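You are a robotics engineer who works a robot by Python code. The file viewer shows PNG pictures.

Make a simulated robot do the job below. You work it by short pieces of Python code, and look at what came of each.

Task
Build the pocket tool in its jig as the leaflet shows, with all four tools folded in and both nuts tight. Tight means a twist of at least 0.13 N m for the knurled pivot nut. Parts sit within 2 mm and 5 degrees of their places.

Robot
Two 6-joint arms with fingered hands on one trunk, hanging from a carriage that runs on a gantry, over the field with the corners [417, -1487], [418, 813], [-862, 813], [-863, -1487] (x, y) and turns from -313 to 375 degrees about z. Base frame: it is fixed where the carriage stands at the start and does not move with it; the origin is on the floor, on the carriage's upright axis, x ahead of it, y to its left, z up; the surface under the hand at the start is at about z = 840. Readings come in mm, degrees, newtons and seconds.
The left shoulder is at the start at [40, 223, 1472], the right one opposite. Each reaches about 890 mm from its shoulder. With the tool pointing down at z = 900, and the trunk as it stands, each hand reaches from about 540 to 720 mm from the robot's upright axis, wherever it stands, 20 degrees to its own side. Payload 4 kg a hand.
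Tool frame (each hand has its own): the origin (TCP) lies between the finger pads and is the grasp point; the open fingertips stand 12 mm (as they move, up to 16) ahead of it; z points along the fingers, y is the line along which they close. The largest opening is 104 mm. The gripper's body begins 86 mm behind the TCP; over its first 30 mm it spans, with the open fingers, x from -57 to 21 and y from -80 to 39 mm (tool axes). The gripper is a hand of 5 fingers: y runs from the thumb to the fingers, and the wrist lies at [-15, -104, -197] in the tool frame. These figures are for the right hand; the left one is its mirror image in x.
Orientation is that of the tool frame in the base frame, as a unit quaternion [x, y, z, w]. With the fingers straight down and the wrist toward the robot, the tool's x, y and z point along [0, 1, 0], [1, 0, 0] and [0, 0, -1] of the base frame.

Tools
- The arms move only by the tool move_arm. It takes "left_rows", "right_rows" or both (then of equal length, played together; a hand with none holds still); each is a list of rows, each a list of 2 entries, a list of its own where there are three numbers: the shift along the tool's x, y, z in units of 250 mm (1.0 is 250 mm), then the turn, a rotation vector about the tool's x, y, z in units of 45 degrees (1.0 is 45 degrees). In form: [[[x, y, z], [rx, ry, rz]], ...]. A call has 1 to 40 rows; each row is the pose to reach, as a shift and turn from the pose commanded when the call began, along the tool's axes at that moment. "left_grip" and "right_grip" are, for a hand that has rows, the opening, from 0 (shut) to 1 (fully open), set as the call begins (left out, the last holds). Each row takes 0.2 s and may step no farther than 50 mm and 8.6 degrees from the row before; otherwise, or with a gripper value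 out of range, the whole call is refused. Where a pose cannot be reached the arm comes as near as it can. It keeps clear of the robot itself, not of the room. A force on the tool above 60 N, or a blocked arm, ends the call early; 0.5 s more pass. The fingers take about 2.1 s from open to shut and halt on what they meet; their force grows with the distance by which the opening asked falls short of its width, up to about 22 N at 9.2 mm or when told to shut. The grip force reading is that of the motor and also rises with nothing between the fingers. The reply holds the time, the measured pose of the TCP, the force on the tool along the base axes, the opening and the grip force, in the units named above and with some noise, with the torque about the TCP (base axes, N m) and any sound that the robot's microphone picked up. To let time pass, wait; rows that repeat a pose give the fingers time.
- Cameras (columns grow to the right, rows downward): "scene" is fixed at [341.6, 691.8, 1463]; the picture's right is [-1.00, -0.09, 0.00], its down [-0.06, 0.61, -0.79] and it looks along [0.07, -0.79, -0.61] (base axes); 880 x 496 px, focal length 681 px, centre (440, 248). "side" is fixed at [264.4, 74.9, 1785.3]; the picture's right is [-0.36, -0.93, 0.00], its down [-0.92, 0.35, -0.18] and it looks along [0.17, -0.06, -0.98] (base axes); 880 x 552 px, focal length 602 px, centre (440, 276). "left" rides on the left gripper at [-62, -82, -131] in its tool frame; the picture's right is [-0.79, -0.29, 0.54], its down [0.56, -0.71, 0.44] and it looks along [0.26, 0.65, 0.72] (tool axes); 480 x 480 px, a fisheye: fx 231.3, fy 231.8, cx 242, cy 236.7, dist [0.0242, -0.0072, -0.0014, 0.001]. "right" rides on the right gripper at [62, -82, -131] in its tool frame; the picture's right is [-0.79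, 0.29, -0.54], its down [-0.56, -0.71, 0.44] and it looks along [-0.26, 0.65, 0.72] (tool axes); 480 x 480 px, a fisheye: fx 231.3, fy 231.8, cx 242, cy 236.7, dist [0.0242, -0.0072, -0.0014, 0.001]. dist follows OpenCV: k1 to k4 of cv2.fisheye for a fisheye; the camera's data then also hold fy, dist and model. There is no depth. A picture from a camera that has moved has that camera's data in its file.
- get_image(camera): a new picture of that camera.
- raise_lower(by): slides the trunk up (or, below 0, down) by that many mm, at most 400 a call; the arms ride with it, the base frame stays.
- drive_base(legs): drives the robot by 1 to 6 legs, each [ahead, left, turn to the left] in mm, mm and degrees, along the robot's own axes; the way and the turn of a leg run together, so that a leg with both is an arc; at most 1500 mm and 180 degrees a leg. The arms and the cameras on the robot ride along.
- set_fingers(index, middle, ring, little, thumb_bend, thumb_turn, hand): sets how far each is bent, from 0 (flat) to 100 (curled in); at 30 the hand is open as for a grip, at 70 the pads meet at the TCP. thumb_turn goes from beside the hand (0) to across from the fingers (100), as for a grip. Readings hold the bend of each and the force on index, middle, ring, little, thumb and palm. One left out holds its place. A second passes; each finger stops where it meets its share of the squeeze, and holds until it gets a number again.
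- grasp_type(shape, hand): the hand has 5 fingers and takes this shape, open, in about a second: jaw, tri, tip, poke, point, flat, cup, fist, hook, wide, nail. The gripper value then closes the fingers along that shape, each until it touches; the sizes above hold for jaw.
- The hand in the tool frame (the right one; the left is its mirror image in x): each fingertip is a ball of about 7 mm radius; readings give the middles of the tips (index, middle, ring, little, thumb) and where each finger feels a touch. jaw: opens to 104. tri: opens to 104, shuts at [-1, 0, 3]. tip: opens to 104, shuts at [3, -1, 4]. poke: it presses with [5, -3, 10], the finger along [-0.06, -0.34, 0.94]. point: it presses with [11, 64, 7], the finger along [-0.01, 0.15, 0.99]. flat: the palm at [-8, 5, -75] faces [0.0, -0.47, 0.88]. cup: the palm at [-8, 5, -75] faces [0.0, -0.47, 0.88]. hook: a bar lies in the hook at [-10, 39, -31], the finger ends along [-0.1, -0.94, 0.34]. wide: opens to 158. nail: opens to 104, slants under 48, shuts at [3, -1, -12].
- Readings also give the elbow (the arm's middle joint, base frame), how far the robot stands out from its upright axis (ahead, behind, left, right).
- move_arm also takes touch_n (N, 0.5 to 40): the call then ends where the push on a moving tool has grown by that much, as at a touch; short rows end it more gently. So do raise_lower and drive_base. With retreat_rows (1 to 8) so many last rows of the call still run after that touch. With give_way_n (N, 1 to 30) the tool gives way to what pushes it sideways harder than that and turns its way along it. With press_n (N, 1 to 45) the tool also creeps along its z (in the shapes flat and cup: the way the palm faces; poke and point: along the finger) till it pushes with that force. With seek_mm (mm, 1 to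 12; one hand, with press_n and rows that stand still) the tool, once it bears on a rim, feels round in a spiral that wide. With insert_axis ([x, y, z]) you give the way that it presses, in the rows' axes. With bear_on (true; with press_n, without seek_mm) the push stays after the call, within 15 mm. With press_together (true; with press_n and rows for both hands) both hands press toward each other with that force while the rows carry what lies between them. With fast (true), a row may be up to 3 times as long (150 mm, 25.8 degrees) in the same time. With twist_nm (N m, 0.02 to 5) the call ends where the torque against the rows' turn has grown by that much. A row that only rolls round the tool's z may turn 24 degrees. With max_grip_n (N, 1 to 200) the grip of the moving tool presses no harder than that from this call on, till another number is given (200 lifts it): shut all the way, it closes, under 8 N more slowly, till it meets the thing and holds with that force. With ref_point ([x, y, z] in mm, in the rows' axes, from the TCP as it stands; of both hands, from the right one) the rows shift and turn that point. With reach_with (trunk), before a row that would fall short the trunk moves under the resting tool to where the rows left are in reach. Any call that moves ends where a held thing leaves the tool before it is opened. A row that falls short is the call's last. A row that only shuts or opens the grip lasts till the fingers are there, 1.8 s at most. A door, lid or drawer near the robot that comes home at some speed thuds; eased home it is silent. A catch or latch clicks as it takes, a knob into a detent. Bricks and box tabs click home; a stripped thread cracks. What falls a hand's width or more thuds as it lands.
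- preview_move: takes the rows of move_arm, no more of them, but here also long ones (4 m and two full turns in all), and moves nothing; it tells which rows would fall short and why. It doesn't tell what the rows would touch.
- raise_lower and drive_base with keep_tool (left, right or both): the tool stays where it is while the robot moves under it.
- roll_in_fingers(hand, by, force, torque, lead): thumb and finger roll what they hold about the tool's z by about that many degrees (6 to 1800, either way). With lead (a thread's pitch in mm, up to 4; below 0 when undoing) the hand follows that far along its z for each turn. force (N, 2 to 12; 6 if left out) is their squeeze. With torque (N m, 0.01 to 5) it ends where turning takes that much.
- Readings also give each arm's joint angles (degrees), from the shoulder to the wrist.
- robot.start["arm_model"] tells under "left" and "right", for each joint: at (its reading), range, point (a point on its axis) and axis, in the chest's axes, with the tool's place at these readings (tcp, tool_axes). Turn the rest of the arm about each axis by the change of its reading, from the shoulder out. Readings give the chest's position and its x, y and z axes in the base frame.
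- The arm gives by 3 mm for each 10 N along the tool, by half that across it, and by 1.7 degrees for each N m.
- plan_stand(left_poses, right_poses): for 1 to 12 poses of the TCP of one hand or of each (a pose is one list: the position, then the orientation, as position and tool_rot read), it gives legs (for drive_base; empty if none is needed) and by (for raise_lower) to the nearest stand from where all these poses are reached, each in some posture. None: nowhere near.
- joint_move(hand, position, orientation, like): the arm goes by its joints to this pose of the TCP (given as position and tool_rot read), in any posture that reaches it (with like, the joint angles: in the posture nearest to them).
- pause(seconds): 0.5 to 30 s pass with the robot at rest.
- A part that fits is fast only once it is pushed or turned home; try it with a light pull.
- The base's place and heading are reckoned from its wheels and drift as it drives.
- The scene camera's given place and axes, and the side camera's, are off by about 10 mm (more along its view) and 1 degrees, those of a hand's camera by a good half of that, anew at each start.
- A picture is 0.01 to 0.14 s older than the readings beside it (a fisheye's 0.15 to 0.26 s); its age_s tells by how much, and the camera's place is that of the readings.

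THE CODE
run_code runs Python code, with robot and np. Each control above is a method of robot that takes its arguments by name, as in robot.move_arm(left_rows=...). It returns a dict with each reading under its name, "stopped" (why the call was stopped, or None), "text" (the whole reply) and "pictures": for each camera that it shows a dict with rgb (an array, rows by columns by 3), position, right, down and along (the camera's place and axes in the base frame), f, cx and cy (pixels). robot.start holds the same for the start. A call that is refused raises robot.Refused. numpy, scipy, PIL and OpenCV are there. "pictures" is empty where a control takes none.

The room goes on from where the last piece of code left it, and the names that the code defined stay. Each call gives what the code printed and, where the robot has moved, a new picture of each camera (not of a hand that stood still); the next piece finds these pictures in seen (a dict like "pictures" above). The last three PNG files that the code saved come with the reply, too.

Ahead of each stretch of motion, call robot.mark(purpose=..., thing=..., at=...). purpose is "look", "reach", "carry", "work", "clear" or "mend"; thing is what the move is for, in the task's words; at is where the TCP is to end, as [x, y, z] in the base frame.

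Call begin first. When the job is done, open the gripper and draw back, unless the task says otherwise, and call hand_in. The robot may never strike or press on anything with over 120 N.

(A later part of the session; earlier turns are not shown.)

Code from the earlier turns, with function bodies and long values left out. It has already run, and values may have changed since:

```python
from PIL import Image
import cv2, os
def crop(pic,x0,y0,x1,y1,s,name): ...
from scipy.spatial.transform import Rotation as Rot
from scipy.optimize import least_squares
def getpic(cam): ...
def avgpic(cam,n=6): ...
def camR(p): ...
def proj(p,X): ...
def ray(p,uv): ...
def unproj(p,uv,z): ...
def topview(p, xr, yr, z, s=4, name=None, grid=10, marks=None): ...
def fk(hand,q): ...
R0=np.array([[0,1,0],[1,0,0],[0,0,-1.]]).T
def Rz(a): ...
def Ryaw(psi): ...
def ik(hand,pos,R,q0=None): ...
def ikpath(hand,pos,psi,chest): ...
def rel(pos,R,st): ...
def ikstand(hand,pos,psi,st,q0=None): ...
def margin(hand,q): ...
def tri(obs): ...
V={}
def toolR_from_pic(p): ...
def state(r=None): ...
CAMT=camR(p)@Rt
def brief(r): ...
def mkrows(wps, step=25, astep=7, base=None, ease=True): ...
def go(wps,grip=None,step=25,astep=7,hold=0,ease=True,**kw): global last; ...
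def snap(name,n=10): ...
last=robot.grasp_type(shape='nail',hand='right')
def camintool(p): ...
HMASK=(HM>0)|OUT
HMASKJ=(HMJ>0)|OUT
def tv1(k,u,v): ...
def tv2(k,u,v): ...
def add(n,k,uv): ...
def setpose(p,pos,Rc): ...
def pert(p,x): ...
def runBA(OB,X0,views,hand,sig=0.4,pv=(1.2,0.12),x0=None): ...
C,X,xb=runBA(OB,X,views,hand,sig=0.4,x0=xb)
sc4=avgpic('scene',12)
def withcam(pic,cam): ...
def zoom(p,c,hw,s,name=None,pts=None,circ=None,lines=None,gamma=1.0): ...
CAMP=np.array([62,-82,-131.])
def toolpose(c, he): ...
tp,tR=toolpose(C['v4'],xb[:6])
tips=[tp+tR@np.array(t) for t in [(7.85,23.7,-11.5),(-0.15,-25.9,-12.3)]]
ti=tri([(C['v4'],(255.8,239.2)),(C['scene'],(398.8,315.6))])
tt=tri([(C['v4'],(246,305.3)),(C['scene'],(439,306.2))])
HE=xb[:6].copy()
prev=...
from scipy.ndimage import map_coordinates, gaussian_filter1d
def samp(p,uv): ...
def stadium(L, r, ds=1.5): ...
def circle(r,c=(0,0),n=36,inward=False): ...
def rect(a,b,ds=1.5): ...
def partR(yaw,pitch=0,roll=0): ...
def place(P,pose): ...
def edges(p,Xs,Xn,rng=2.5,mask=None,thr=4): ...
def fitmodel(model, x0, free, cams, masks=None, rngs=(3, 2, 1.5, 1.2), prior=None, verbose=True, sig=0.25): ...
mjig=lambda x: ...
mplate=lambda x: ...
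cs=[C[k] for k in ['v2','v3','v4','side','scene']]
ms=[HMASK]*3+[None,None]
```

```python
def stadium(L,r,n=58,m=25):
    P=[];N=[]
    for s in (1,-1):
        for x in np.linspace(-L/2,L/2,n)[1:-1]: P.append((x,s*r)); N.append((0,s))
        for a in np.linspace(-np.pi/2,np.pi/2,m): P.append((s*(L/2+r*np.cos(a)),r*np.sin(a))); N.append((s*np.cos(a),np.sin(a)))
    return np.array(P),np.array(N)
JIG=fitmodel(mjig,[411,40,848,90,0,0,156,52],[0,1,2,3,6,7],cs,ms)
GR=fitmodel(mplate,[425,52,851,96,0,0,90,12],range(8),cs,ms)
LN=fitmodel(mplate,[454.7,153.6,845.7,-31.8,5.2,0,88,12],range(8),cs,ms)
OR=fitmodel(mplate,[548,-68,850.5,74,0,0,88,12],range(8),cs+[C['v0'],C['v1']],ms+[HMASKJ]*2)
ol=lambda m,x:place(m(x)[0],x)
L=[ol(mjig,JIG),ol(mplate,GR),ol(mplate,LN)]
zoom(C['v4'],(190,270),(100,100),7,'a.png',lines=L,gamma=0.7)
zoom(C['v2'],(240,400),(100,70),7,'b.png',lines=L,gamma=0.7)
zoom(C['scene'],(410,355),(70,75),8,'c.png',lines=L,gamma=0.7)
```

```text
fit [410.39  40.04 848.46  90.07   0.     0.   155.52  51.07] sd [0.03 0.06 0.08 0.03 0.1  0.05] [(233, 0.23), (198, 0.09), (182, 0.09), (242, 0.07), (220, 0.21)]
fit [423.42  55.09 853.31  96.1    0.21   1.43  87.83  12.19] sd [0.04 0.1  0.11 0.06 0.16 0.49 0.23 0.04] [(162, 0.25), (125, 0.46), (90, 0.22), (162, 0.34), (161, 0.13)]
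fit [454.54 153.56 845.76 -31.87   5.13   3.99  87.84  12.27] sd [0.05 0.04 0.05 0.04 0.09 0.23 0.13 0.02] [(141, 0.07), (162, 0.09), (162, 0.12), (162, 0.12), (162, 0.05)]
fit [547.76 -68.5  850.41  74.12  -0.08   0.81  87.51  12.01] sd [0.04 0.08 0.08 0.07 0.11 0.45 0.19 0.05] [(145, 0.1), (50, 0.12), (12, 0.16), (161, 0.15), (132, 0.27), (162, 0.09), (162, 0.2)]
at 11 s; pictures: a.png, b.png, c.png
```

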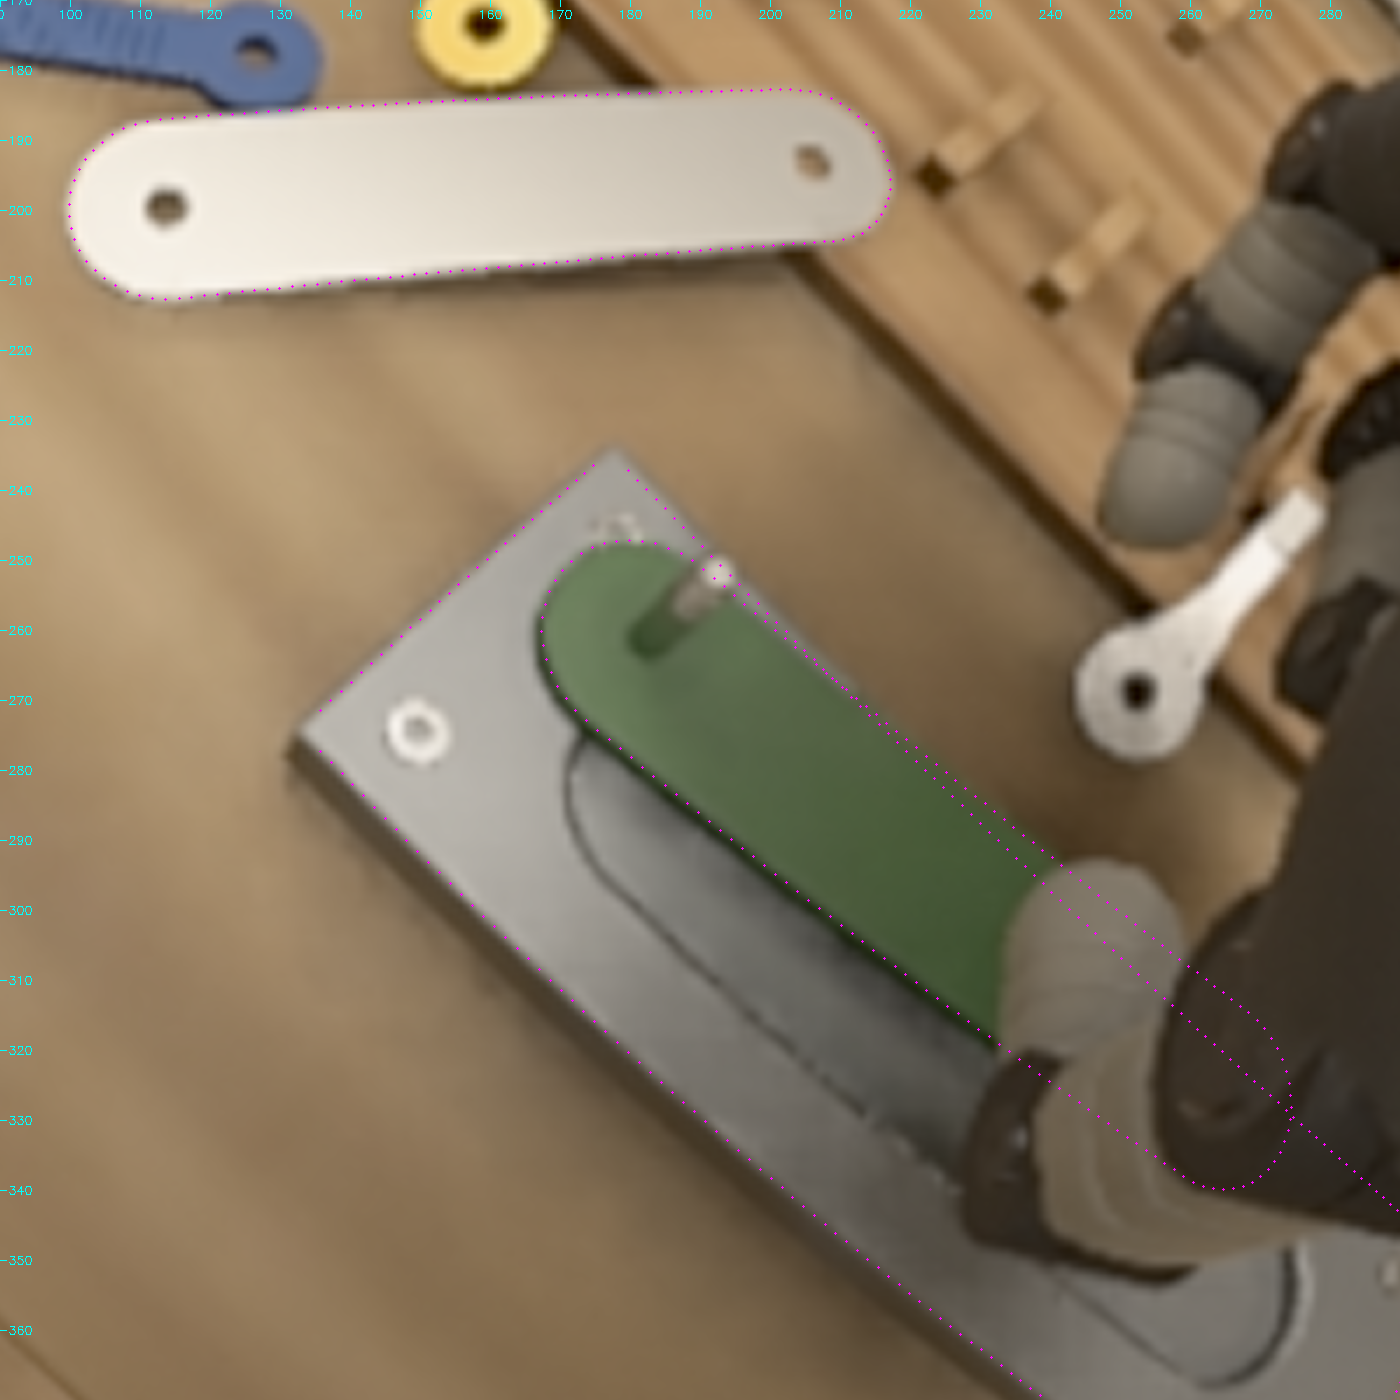

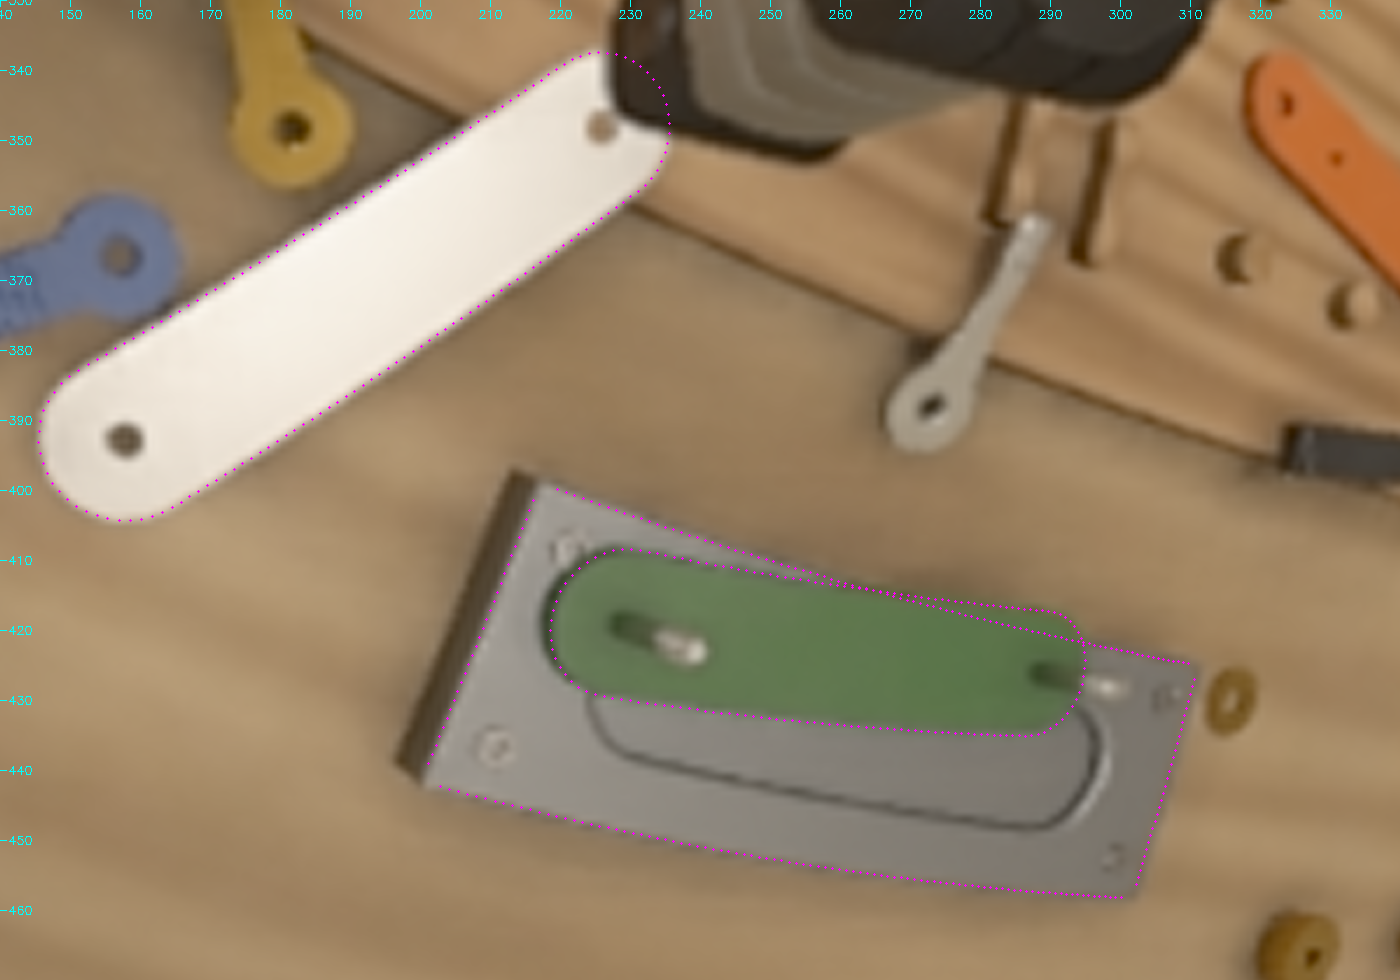

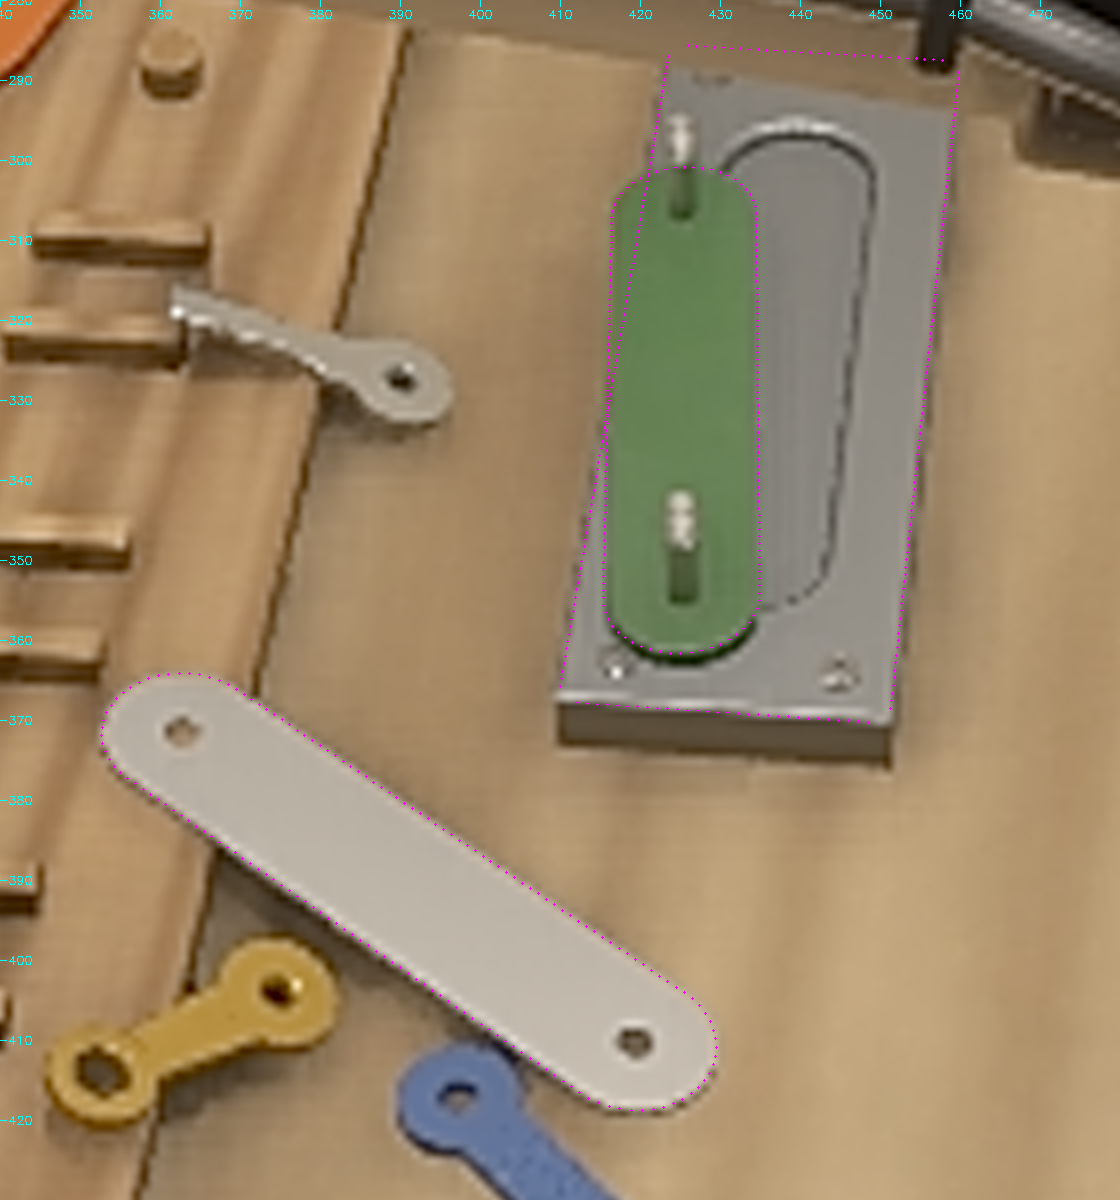

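```python
def rect2(a,b,n=160,m=50):
    P=[];N=[]
    for s in (1,-1):
        for x in np.linspace(-a/2,a/2,n)[1:-1]: P.append((x,s*b/2)); N.append((0,s))
        for y in np.linspace(-b/2,b/2,m)[1:-1]: P.append((s*a/2,y)); N.append((s,0))
    return np.array(P),np.array(N)
mboard=lambda x:rect2(x[6],x[7])
topview(C['side'],(470,640),(-220,300),846,2.8,'a.png',20)
BD=fitmodel(mboard,[554,42,846.5,90,0,0,478,143],[0,1,2,3,6,7],cs+[C['v0'],C['v1']],ms+[HMASKJ]*2)
zoom(C['v4'],(190,170),(100,100),7,'b.png',lines=[ol(mboard,BD)],gamma=0.7)
MAP={'jig':(mjig,JIG),'board':(mboard,BD),'liner':(mplate,LN),'orange':(mplate,OR)}
def locate(p,mask=None,use=None,verbose=True,spos=1.0,srot=0.1,extra=None):
    mask=HMASK if mask is None else mask
    c0=pert(p,HE); x=np.zeros(6); Xs=[];Xo=[];Xt=[]; wt=[]
    for k,(m,y) in MAP.items():
        if use and k not in use: continue
        P,N=m(y); Xs.append(place(P,y)); Xo.append(place(P+0.1*N,y)); Xt.append(place(P+0.1*np.c_[-N[:,1],N[:,0]],y)); wt.append(np.full(len(P),0.5 if k=='board' else 1.0))
    Xs,Xo,Xt,wt=map(np.concatenate,(Xs,Xo,Xt,wt))
    for rng in (3,2,1.5,1.2):
        e=edges(pert(c0,x),Xs,{'out':Xo,'tan':Xt},rng,mask)
        res=lambda z:((proj(pert(c0,z),Xs)-e[0])*e[1]).sum(1)[e[2]]
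        def f(z):
            q=res(z)/0.25; q=np.sign(q)*np.sqrt(2*np.log1p(q**2/2))*0.4*wt[e[2]]
            return np.r_[q,z[:3]/spos,z[3:]/srot]
        s=least_squares(f,x); x=s.x
    c=pert(c0,x)
    if verbose:
        tp,tR=toolpose(c,HE); print('loc d',x,'sd',np.sqrt(np.diag(np.linalg.inv(s.jac.T@s.jac)))[:3],'n',e[2].sum(),'med %.2f'%np.median(np.abs(res(x))),'tool',tp,Rot.from_matrix(tR@R0.T).as_euler('xyz',degrees=True))
    return c
for k in ['v2','v3','v4']: locate(V[k]); print('   BA',toolpose(C[k],HE)[0])
```

```text
fit [553.96  40.66 845.62  90.05   0.     0.   479.65 139.01] sd [0.04 0.04 0.06 0.01 0.08 0.06] [(300, 0.24), (197, 0.25), (200, 0.28), (367, 0.18), (328, 0.35), (177, 0.35), (314, 0.29)]
loc d [ 0.93  0.01 -0.1  -0.05  0.06 -0.02] sd [0.3  0.31 0.26] n 814 med 0.13 tool [514.91 184.47 950.07] [ 0.29 -0.21  1.92]
   BA [515.08 184.48 949.56]
loc d [-0.39 -0.5   0.08 -0.02  0.03 -0.02] sd [0.27 0.27 0.17] n 611 med 0.13 tool [453.98 107.2  913.41] [-0.2   0.17  8.07]
   BA [453.92 107.33 913.58]
loc d [ 0.02  0.51 -0.14  0.04 -0.04 -0.04] sd [0.26 0.22 0.12] n 555 med 0.14 tool [429.    57.78 880.31] [-0.22  0.22 14.11]
   BA [428.96  57.71 880.33]
at 11 s; pictures: a.png, b.png
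```

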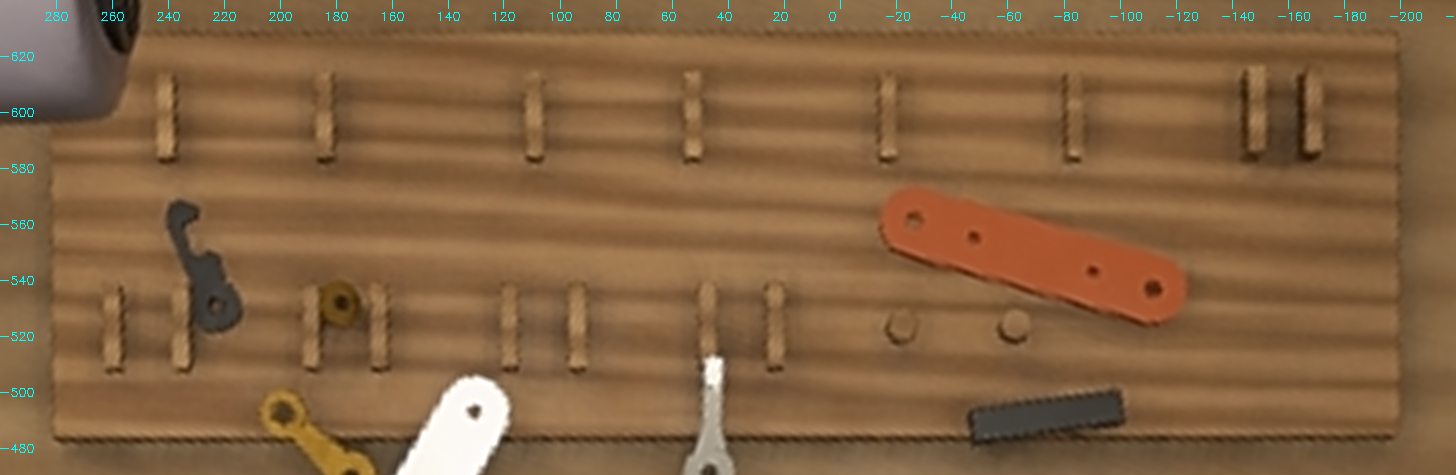

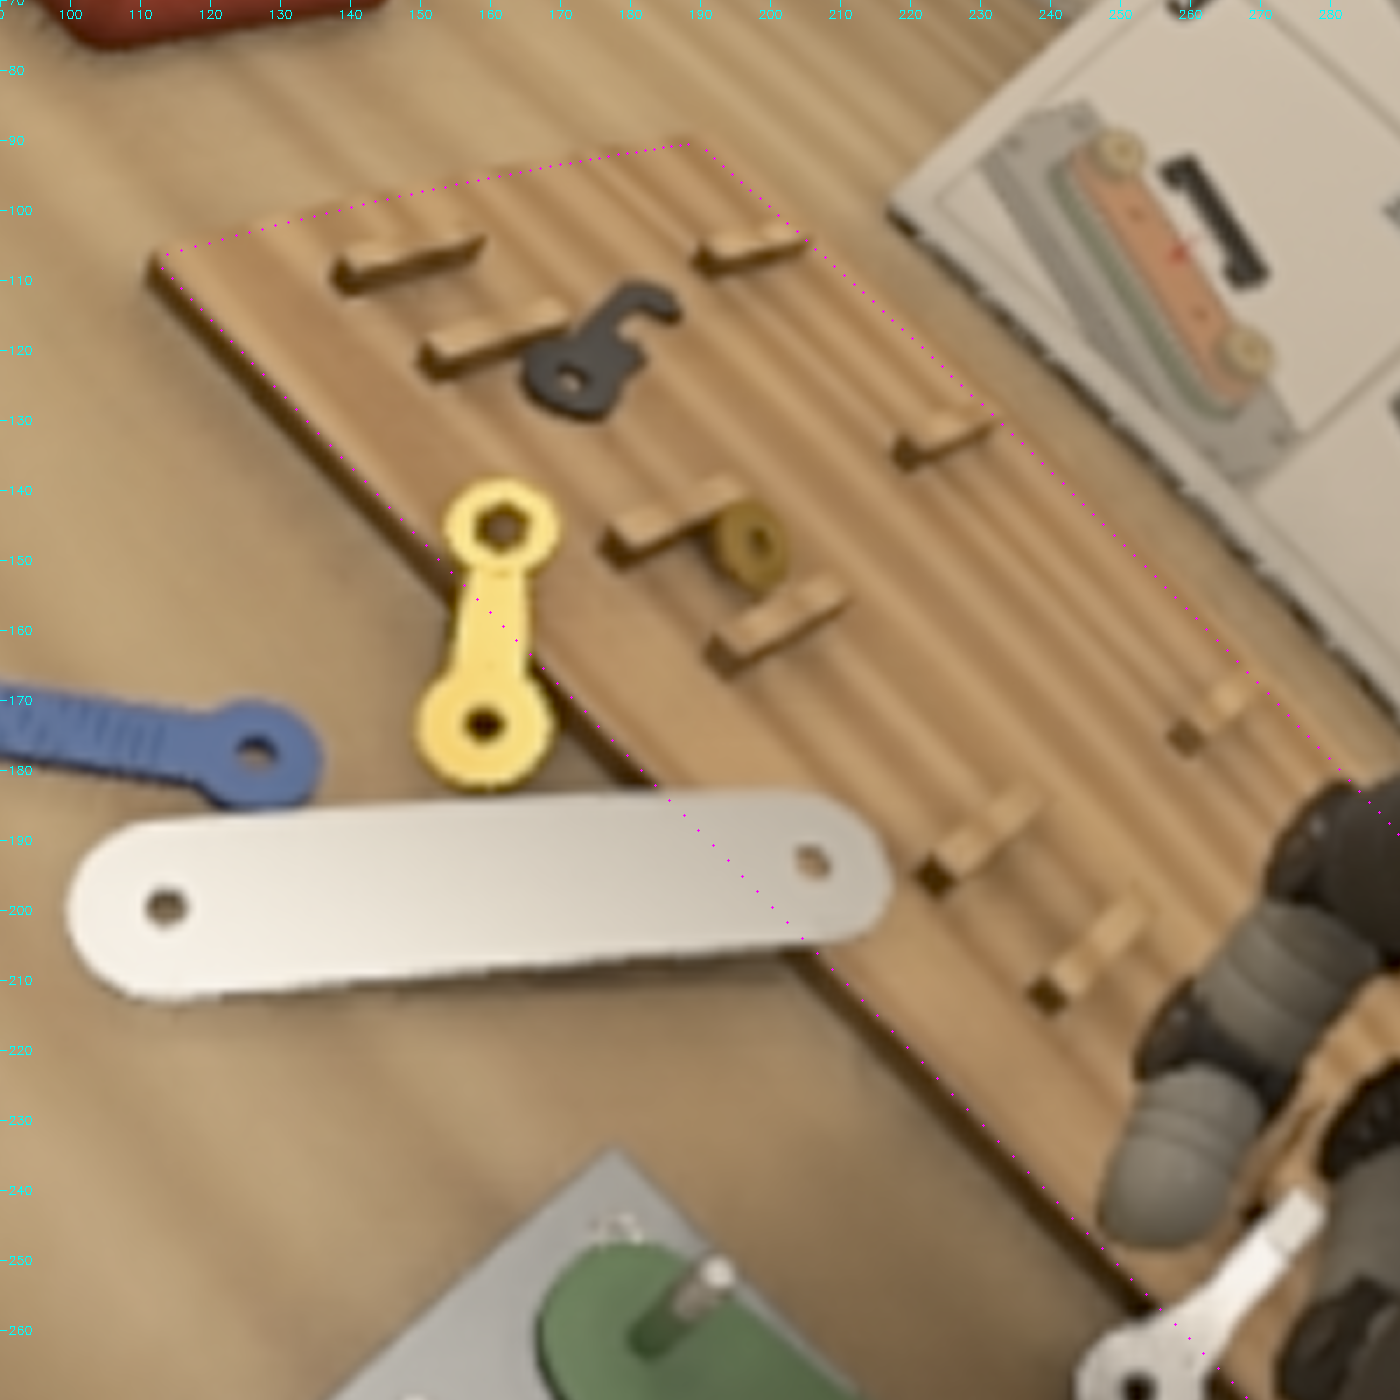

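```python
BD=fitmodel(mboard,[556,41,846.3,90,0,0,480,144],[0,1,2,3,6,7],cs+[C['v0'],C['v1']],ms+[HMASKJ]*2,rngs=(2,1.5,1.2)); MAP['board']=(mboard,BD)
CUR=list(toolpose(C['v4'],HE))
LOG=[]
def go(wps,grip=None,step=25,astep=7,hold=0,ease=True,**kw):
    global last,CUR
    rows=mkrows(wps,step,astep,base=CUR,ease=ease); rows+= [rows[-1]]*hold
    if grip is not None: kw['right_grip']=grip
    last=robot.move_arm(right_rows=rows,**kw); brief(last)
    CUR=[np.array(wps[-1][0],float),wps[-1][1]]; return last
def look(name,n=10,mask=None,use=None,update=True,**kw):
    global CUR
    p=snap(name,n); c=locate(p,mask,use,**kw); C[name]=c; tp,tR=toolpose(c,HE)
    print('   seen - expected',tp-CUR[0],np.degrees(Rot.from_matrix(tR@CUR[1].T).as_rotvec()))
    LOG.append((name,tp,tR,CUR[0].copy(),CUR[1].copy()))
    if update: CUR=[tp,tR]
    return c
PIN=np.array([4.2,2.7,-4.8])   # middle of the gap, at the level of the tips' underside
def at(pt,R,ref=None): return (np.array(pt,float)-R@(PIN if ref is None else ref),R)
tgt=at((423.4,55.1,857),Ryaw(0.5))
robot.mark(purpose='reach',thing='green bottom scale',at=tgt[0].round(0).tolist())
go([tgt],step=15,astep=5)
c=look('g1')
zoom(c,(230,280),(100,90),7,'a.png',lines=[ol(mplate,GR)],gamma=0.7,pts=[CUR[0]+CUR[1]@PIN])
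```

```text
fit [555.98  40.65 845.53  90.07   0.     0.   479.64 142.99] sd [0.03 0.04 0.06 0.01 0.08 0.05] [(293, 0.22), (199, 0.3), (196, 0.3), (392, 0.18), (328, 0.3), (208, 0.21), (333, 0.3)]
t 12.5 pos [420.9  51.8 851.9] rpy [ 0.24 -0.08  0.4 ] F [-0.2, -0.3, -0.4]  T [-0.01, -0.01, 0.0] w 36.8 gf 0.2 ff [0.1, 0.0, 0.0, 0.0, 0.0, 0.0] stopped None
   tips [7.6, 25.1, -10.0] [-0.4, -27.1, -11.9] q [-13.0, 19.1, 0.0, 89.7, 20.5, -39.6, -1.8]
   >> right joints allow a turn about the tool's z of: [180.0, -160.0]
loc d [ 0.38  0.99  0.04 -0.05  0.06  0.07] sd [0.23 0.21 0.2 ] n 449 med 0.18 tool [421.11  51.1  850.68] [0.25 0.01 0.54]
   seen - expected [ 0.37  0.23 -1.52] [0.25 0.01 0.04]
at 13 s; pictures: scene, right, side, a.png
```

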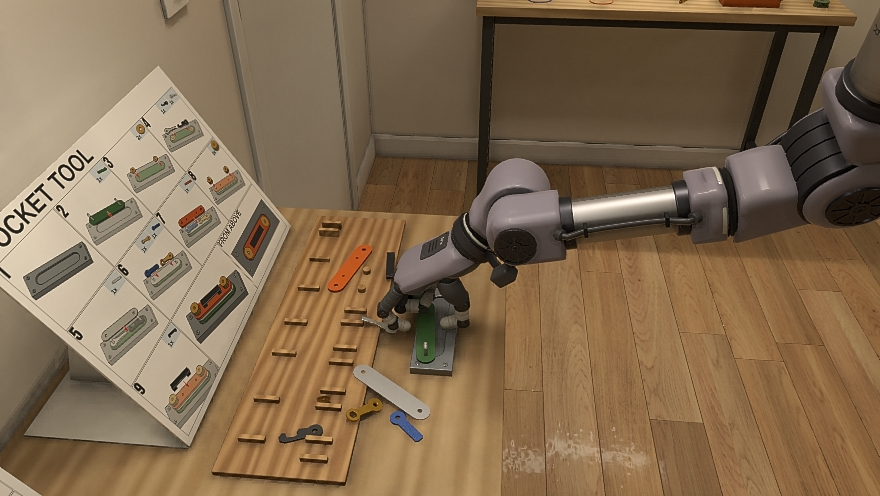

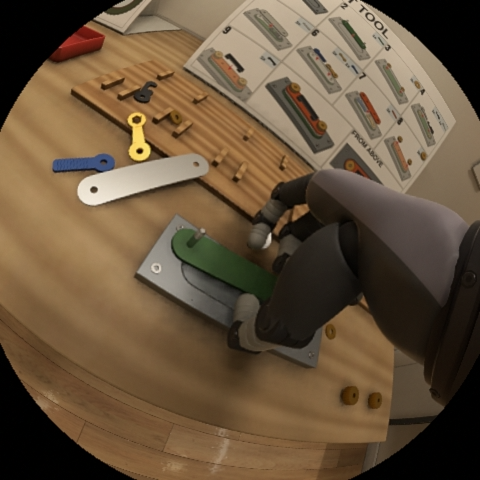

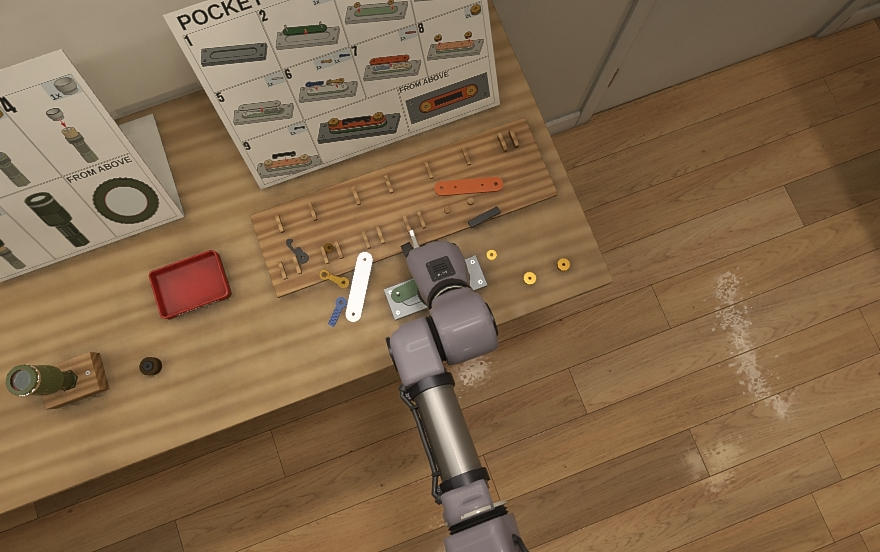

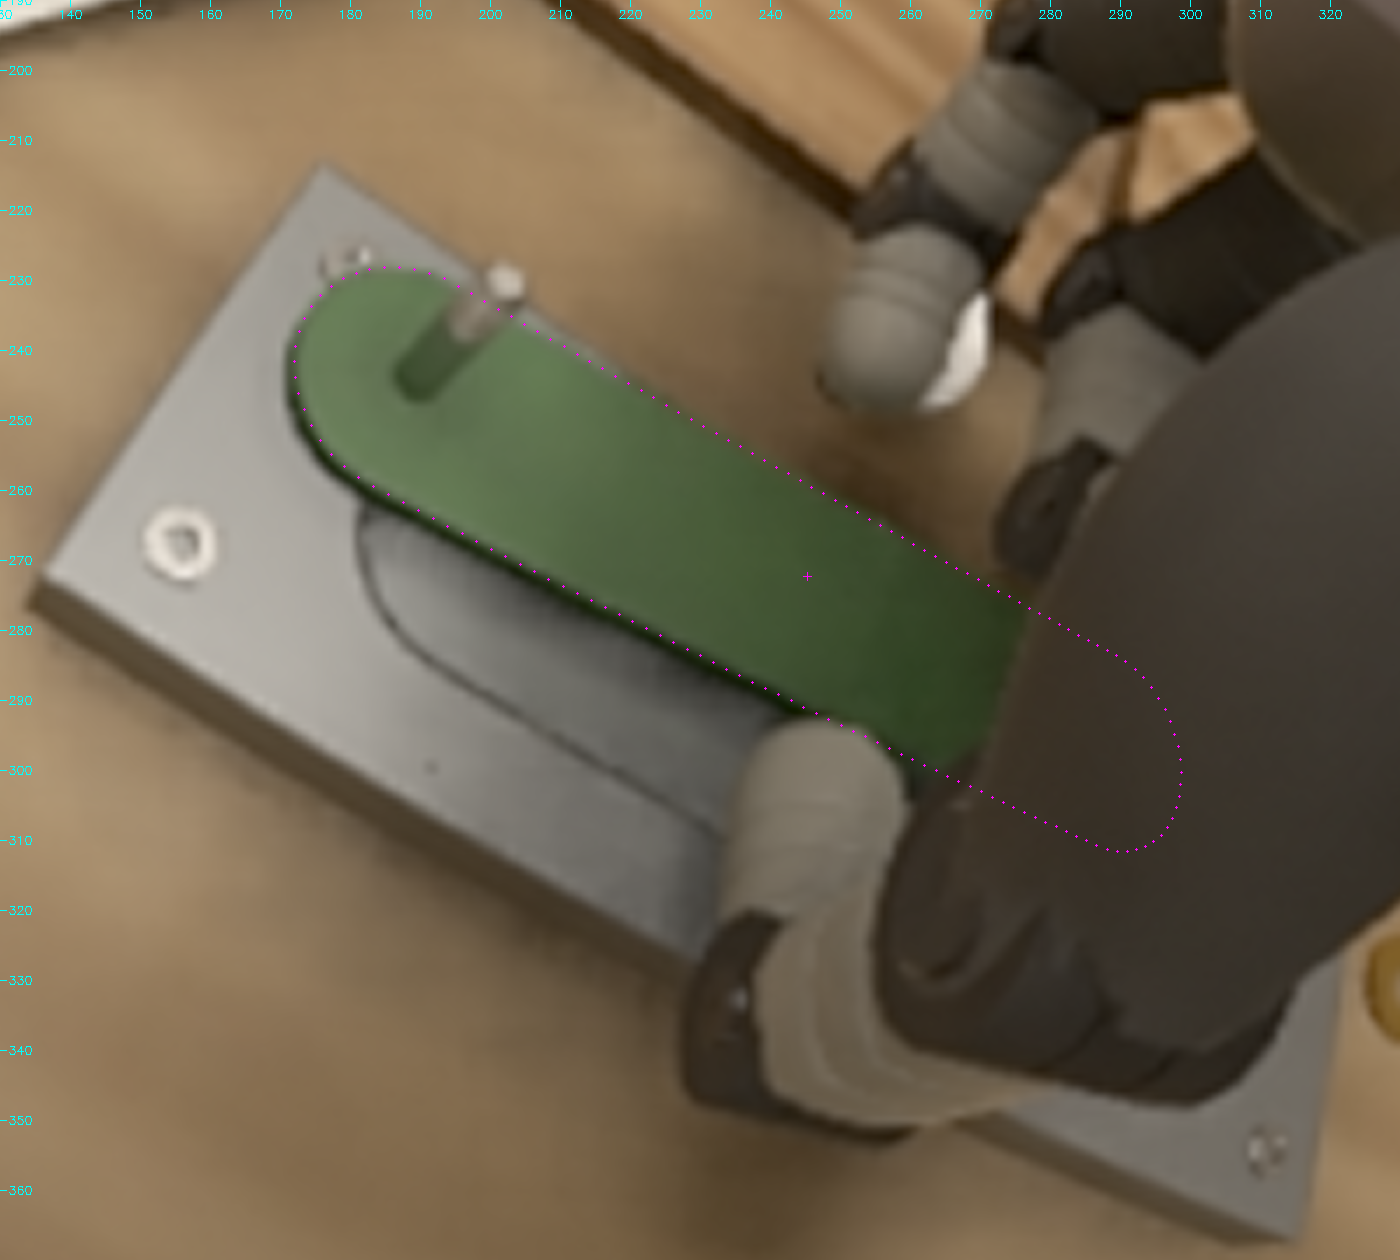

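```python
go([(CUR[0]+[-0.3,-0.2,-8.5],Ryaw(0.5))],step=1.0,ease=False,touch_n=2.0)
c=look('g2'); print('pinch',CUR[0]+CUR[1]@PIN)
print(last['text'])
zoom(c,(250,280),(60,80),8,'a.png',lines=[ol(mplate,GR)],gamma=0.7,pts=[CUR[0]+CUR[1]@PIN])
sc=withcam(avgpic('scene',12),C['scene']); zoom(sc,(425,320),(50,35),13,'b.png',gamma=0.7)
```

```text
t 14.6 pos [421.5  51.6 844. ] rpy [-0.32 -0.16  0.49] F [-0.5, 0.3, 1.1]  T [-0.01, 0.01, -0.02] w 36.7 gf 0.1 ff [0.0, 0.0, 0.0, 0.1, 0.9, 0.1] stopped stopped in row 8 (right hand): the force on the tool changed by as much as was asked; the commanded pose now lies on the row's line, as far along as the tool got
   tips [7.6, 25.1, -10.0] [1.3, -26.2, -13.0] q [-12.5, 18.6, 0.0, 88.3, 19.9, -38.8, -2.4]
   >> right joints allow a turn about the tool's z of: [180.0, -160.0]
   >> stopped in row 8 (right hand): the force on the tool changed by as much as was asked; the commanded pose now lies on the row's line, as far along as the tool got
loc d [ 0.25  0.9   0.02 -0.06  0.09  0.12] sd [0.23 0.18 0.17] n 446 med 0.19 tool [421.04  50.19 845.13] [-0.42 -0.02  0.59]
   seen - expected [ 0.23 -0.72  2.96] [-0.42 -0.03  0.09]
pinch [423.69  54.45 849.9 ]
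time: 14.6
left_position: [599.6, 750.2, 1098.7]
left_tool_rot: [0.711, 0.704, 0.0, 0.0]
left_ft_force: [-0.3, 0.2, -0.4]
left_wrist_torque: [-0.02, -0.04, -0.02]
left_grip_width: 103.7
left_grasp_force: 0.1
left_shape: jaw
left_bend: [30.0, 30.0, 30.0, 30.0, 30.0, 98.0]
left_finger forces: [0.0, 0.0, 0.0, 0.0, 0.0, 0.1]
left_fingertips: [[-10.4, 58.2, 2.9], [9.8, 59.4, 3.6], [31.0, 59.3, -0.5], [55.0, 55.0, -19.0], [0.1, -59.7, 2.0]]
left_joint angles: [19.3, 7.0, 0.0, 102.3, 6.7, -84.5, 1.5]
left_elbow: [212.6, 709.2, 1158.2]
right_position: [421.5, 51.6, 844.0]
right_tool_rot: [0.704, 0.71, -0.001, 0.003]
right_ft_force: [-0.5, 0.3, 1.1]
right_wrist_torque: [-0.01, 0.01, -0.02]
right_grip_width: 36.7
right_grasp_force: 0.1
right_shape: nail
right_bend: [66.0, 93.0, 95.0, 96.0, 47.0, 100.0]
right_finger forces: [0.0, 0.0, 0.0, 0.1, 0.9, 0.1]
right_fingertips: [[7.6, 25.1, -10.0], [-9.6, -2.6, -46.7], [-25.7, -7.7, -55.0], [-42.2, -9.8, -61.7], [1.3, -26.2, -13.0]]
right_touch: [-, -, -, -, [2.4, -29.1, -6.1]]
right_joint angles: [-12.5, 18.6, 0.0, 88.3, 19.9, -38.8, -2.4]
right_elbow: [25.0, 115.6, 1145.8]
right joints allow a turn about the tool's z of: [180.0, -160.0]
trunk travel left (down, up): [-725.0, 75.0]
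robot x, y, heading: [29.1, 444.4, -0.6]
stands out: [642.0, 94.0, 371.0, 453.0]
chest position: [31.1, 447.4, 1471.4]
chest axes: [[1.0, -0.0098, 0.0], [0.0098, 1.0, 0.0], [0.0, 0.0, 1.0]]
stopped in row 8 (right hand): the force on the tool changed by as much as was asked; the commanded pose now lies on the row's line, as far along as the tool got
at 15 s; pictures: scene, right, side, a.png, b.png
```

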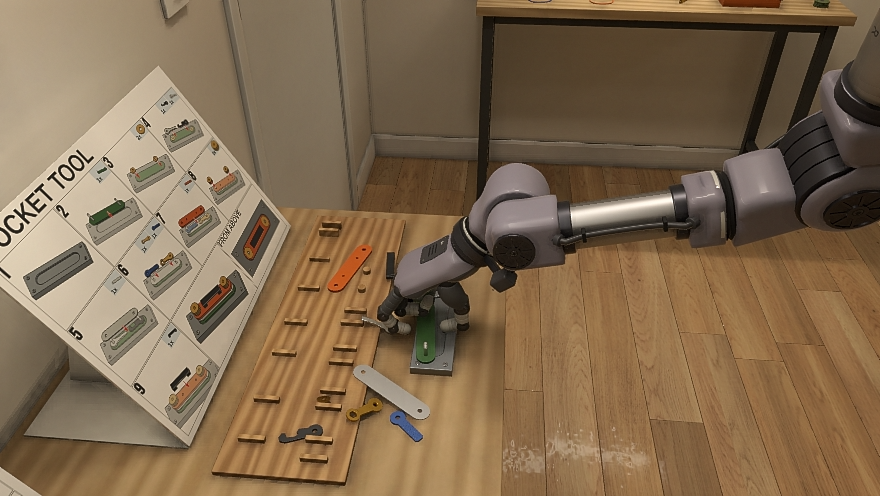

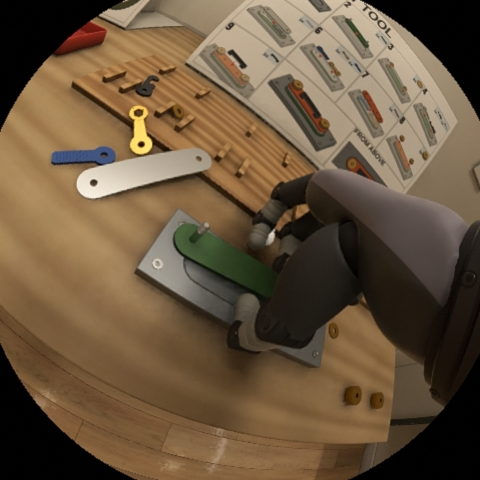

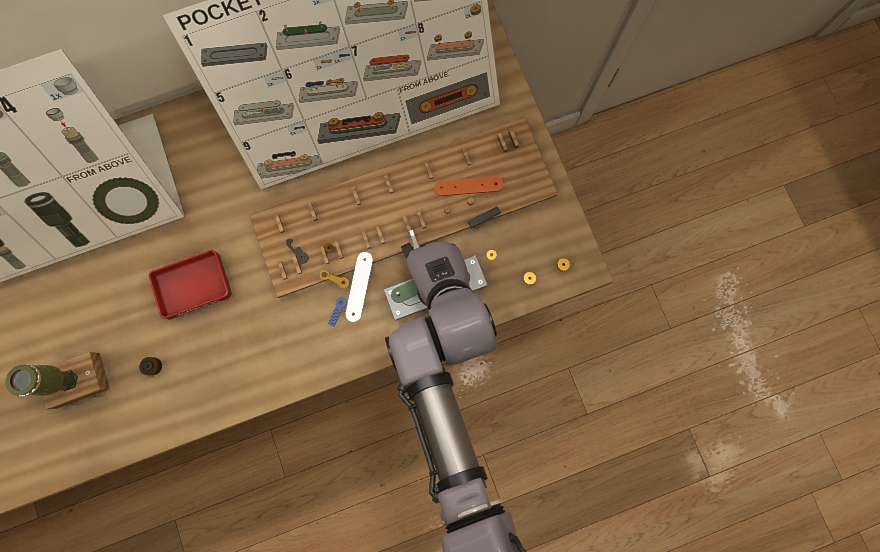

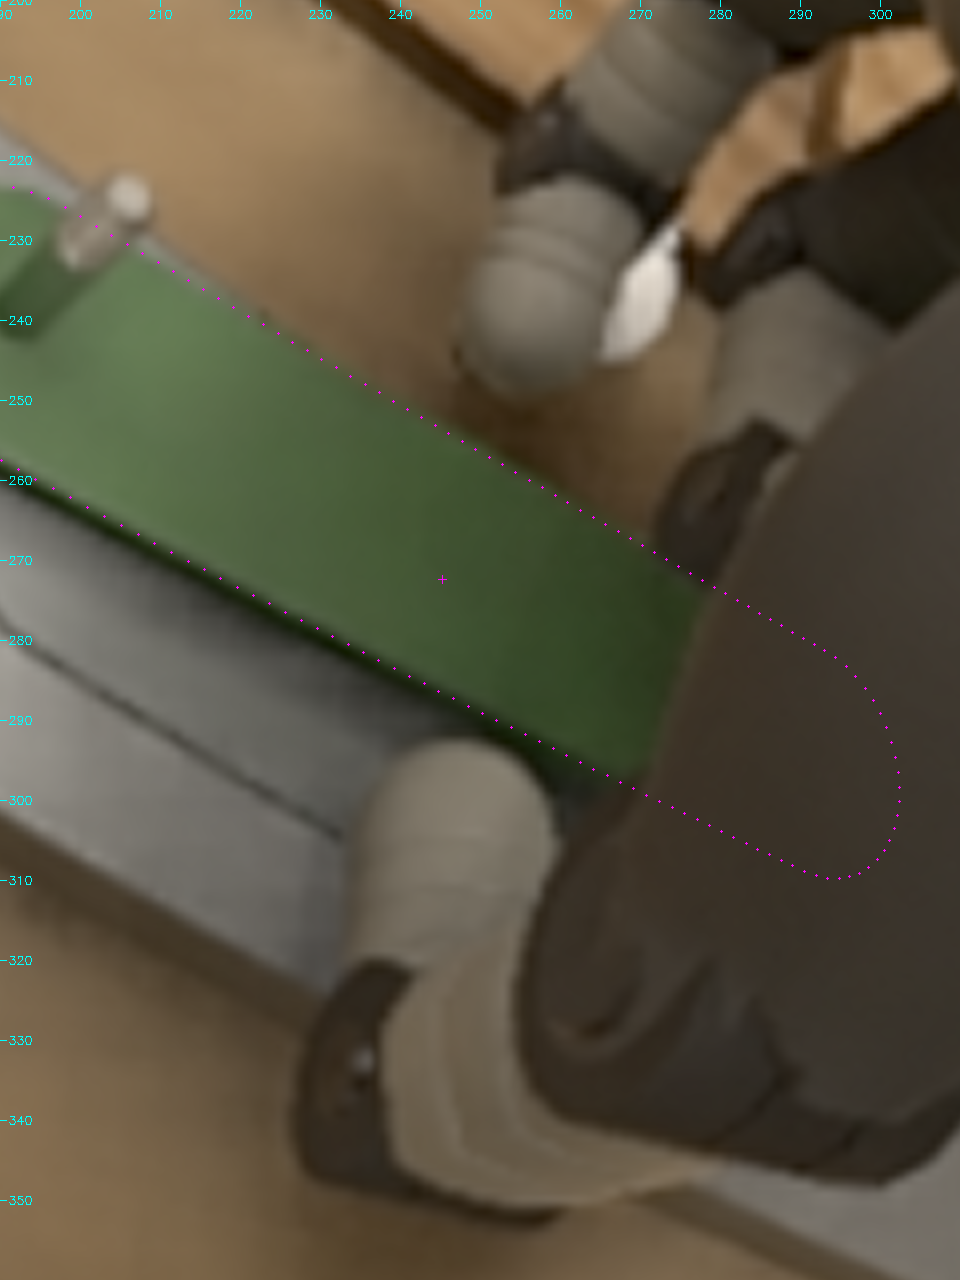

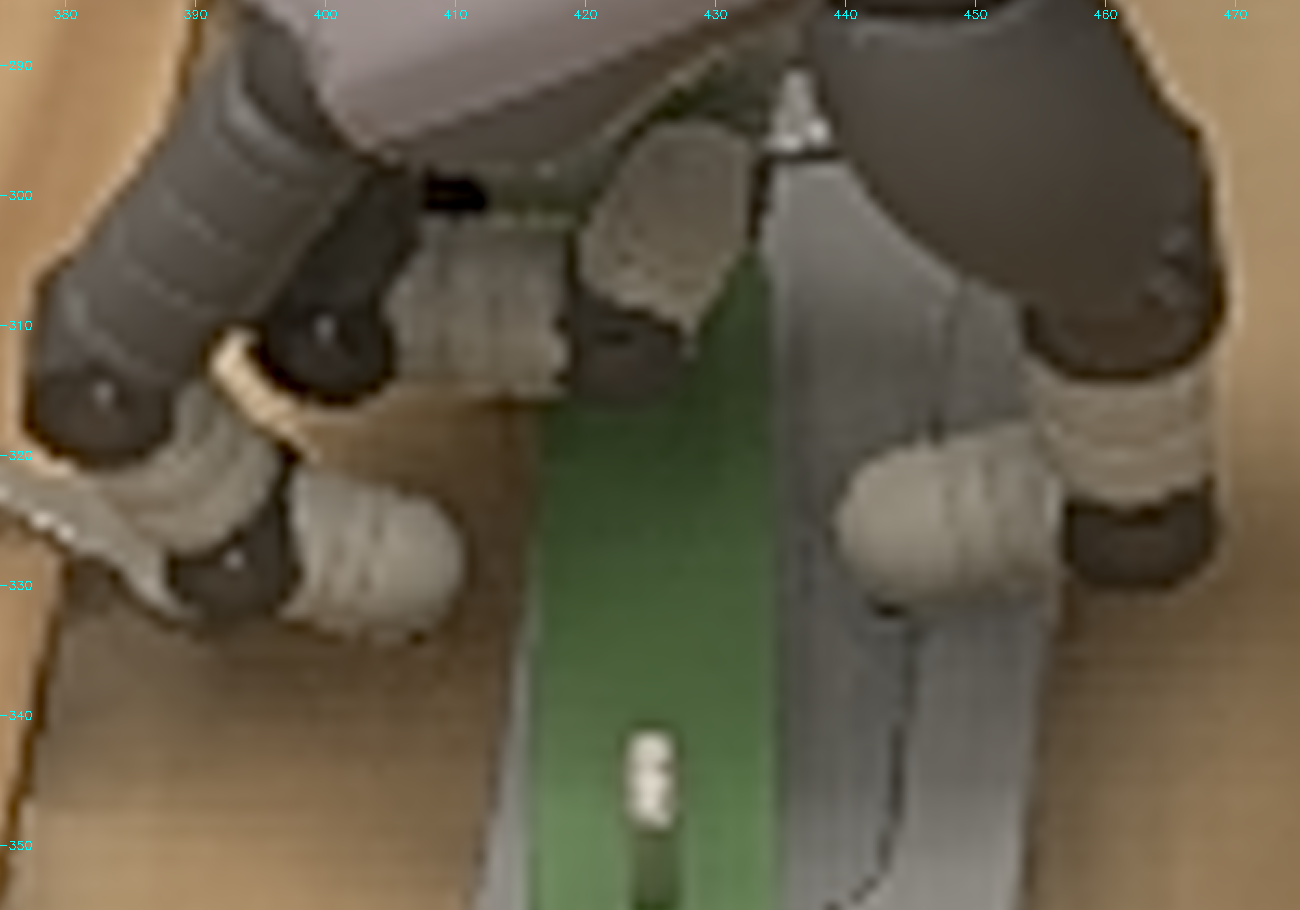

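```python
PIN=np.array([4.2,2.7,-3.8])
Z=[[0,0,0],[0,0,0]]
def still(n=1,grip=None,**kw):
    global last
    if grip is not None: kw['right_grip']=grip
    last=robot.move_arm(right_rows=[Z]*n,**kw); brief(last); print('   touch',last.get('right_touch')); return last
still(1,grip=0.0,max_grip_n=6)
c=look('g3')
zoom(c,(230,280),(100,90),7,'a.png',lines=[ol(mplate,GR)],gamma=0.7,pts=[CUR[0]+CUR[1]@PIN])
sc=withcam(avgpic('scene',12),C['scene']); zoom(sc,(425,330),(50,45),12,'b.png',gamma=0.7,lines=[ol(mplate,GR)])
```

```text
t 16.3 pos [422.6  51.7 846.5] rpy [-0.33 -0.32  0.49] F [2.9, 0.4, 0.6] [1.26, 0.04, 0.51] T [0.04, 0.09, -0.03] w 19.6 gf 6.0 ff [5.7, 0.0, 0.1, 0.0, 3.0, 0.0] stopped None
   tips [6.4, 14.9, -12.4] [0.0, -18.5, -13.2] q [-12.4, 18.5, 0.0, 88.2, 19.8, -38.7, -2.3]
   >> right joints allow a turn about the tool's z of: [180.0, -160.0]
   touch [[9.0, 10.9, -6.9], None, None, None, [0.0, -12.5, -7.7]]
loc d [-0.29  1.41  0.47 -0.11  0.13  0.  ] sd [0.22 0.19 0.19] n 461 med 0.20 tool [422.92  50.49 844.7 ] [-0.22 -0.19  0.6 ]
   seen - expected [ 1.89  0.3  -0.43] [ 0.2  -0.16  0.02]
at 16 s; pictures: scene, right, side, a.png, b.png
```

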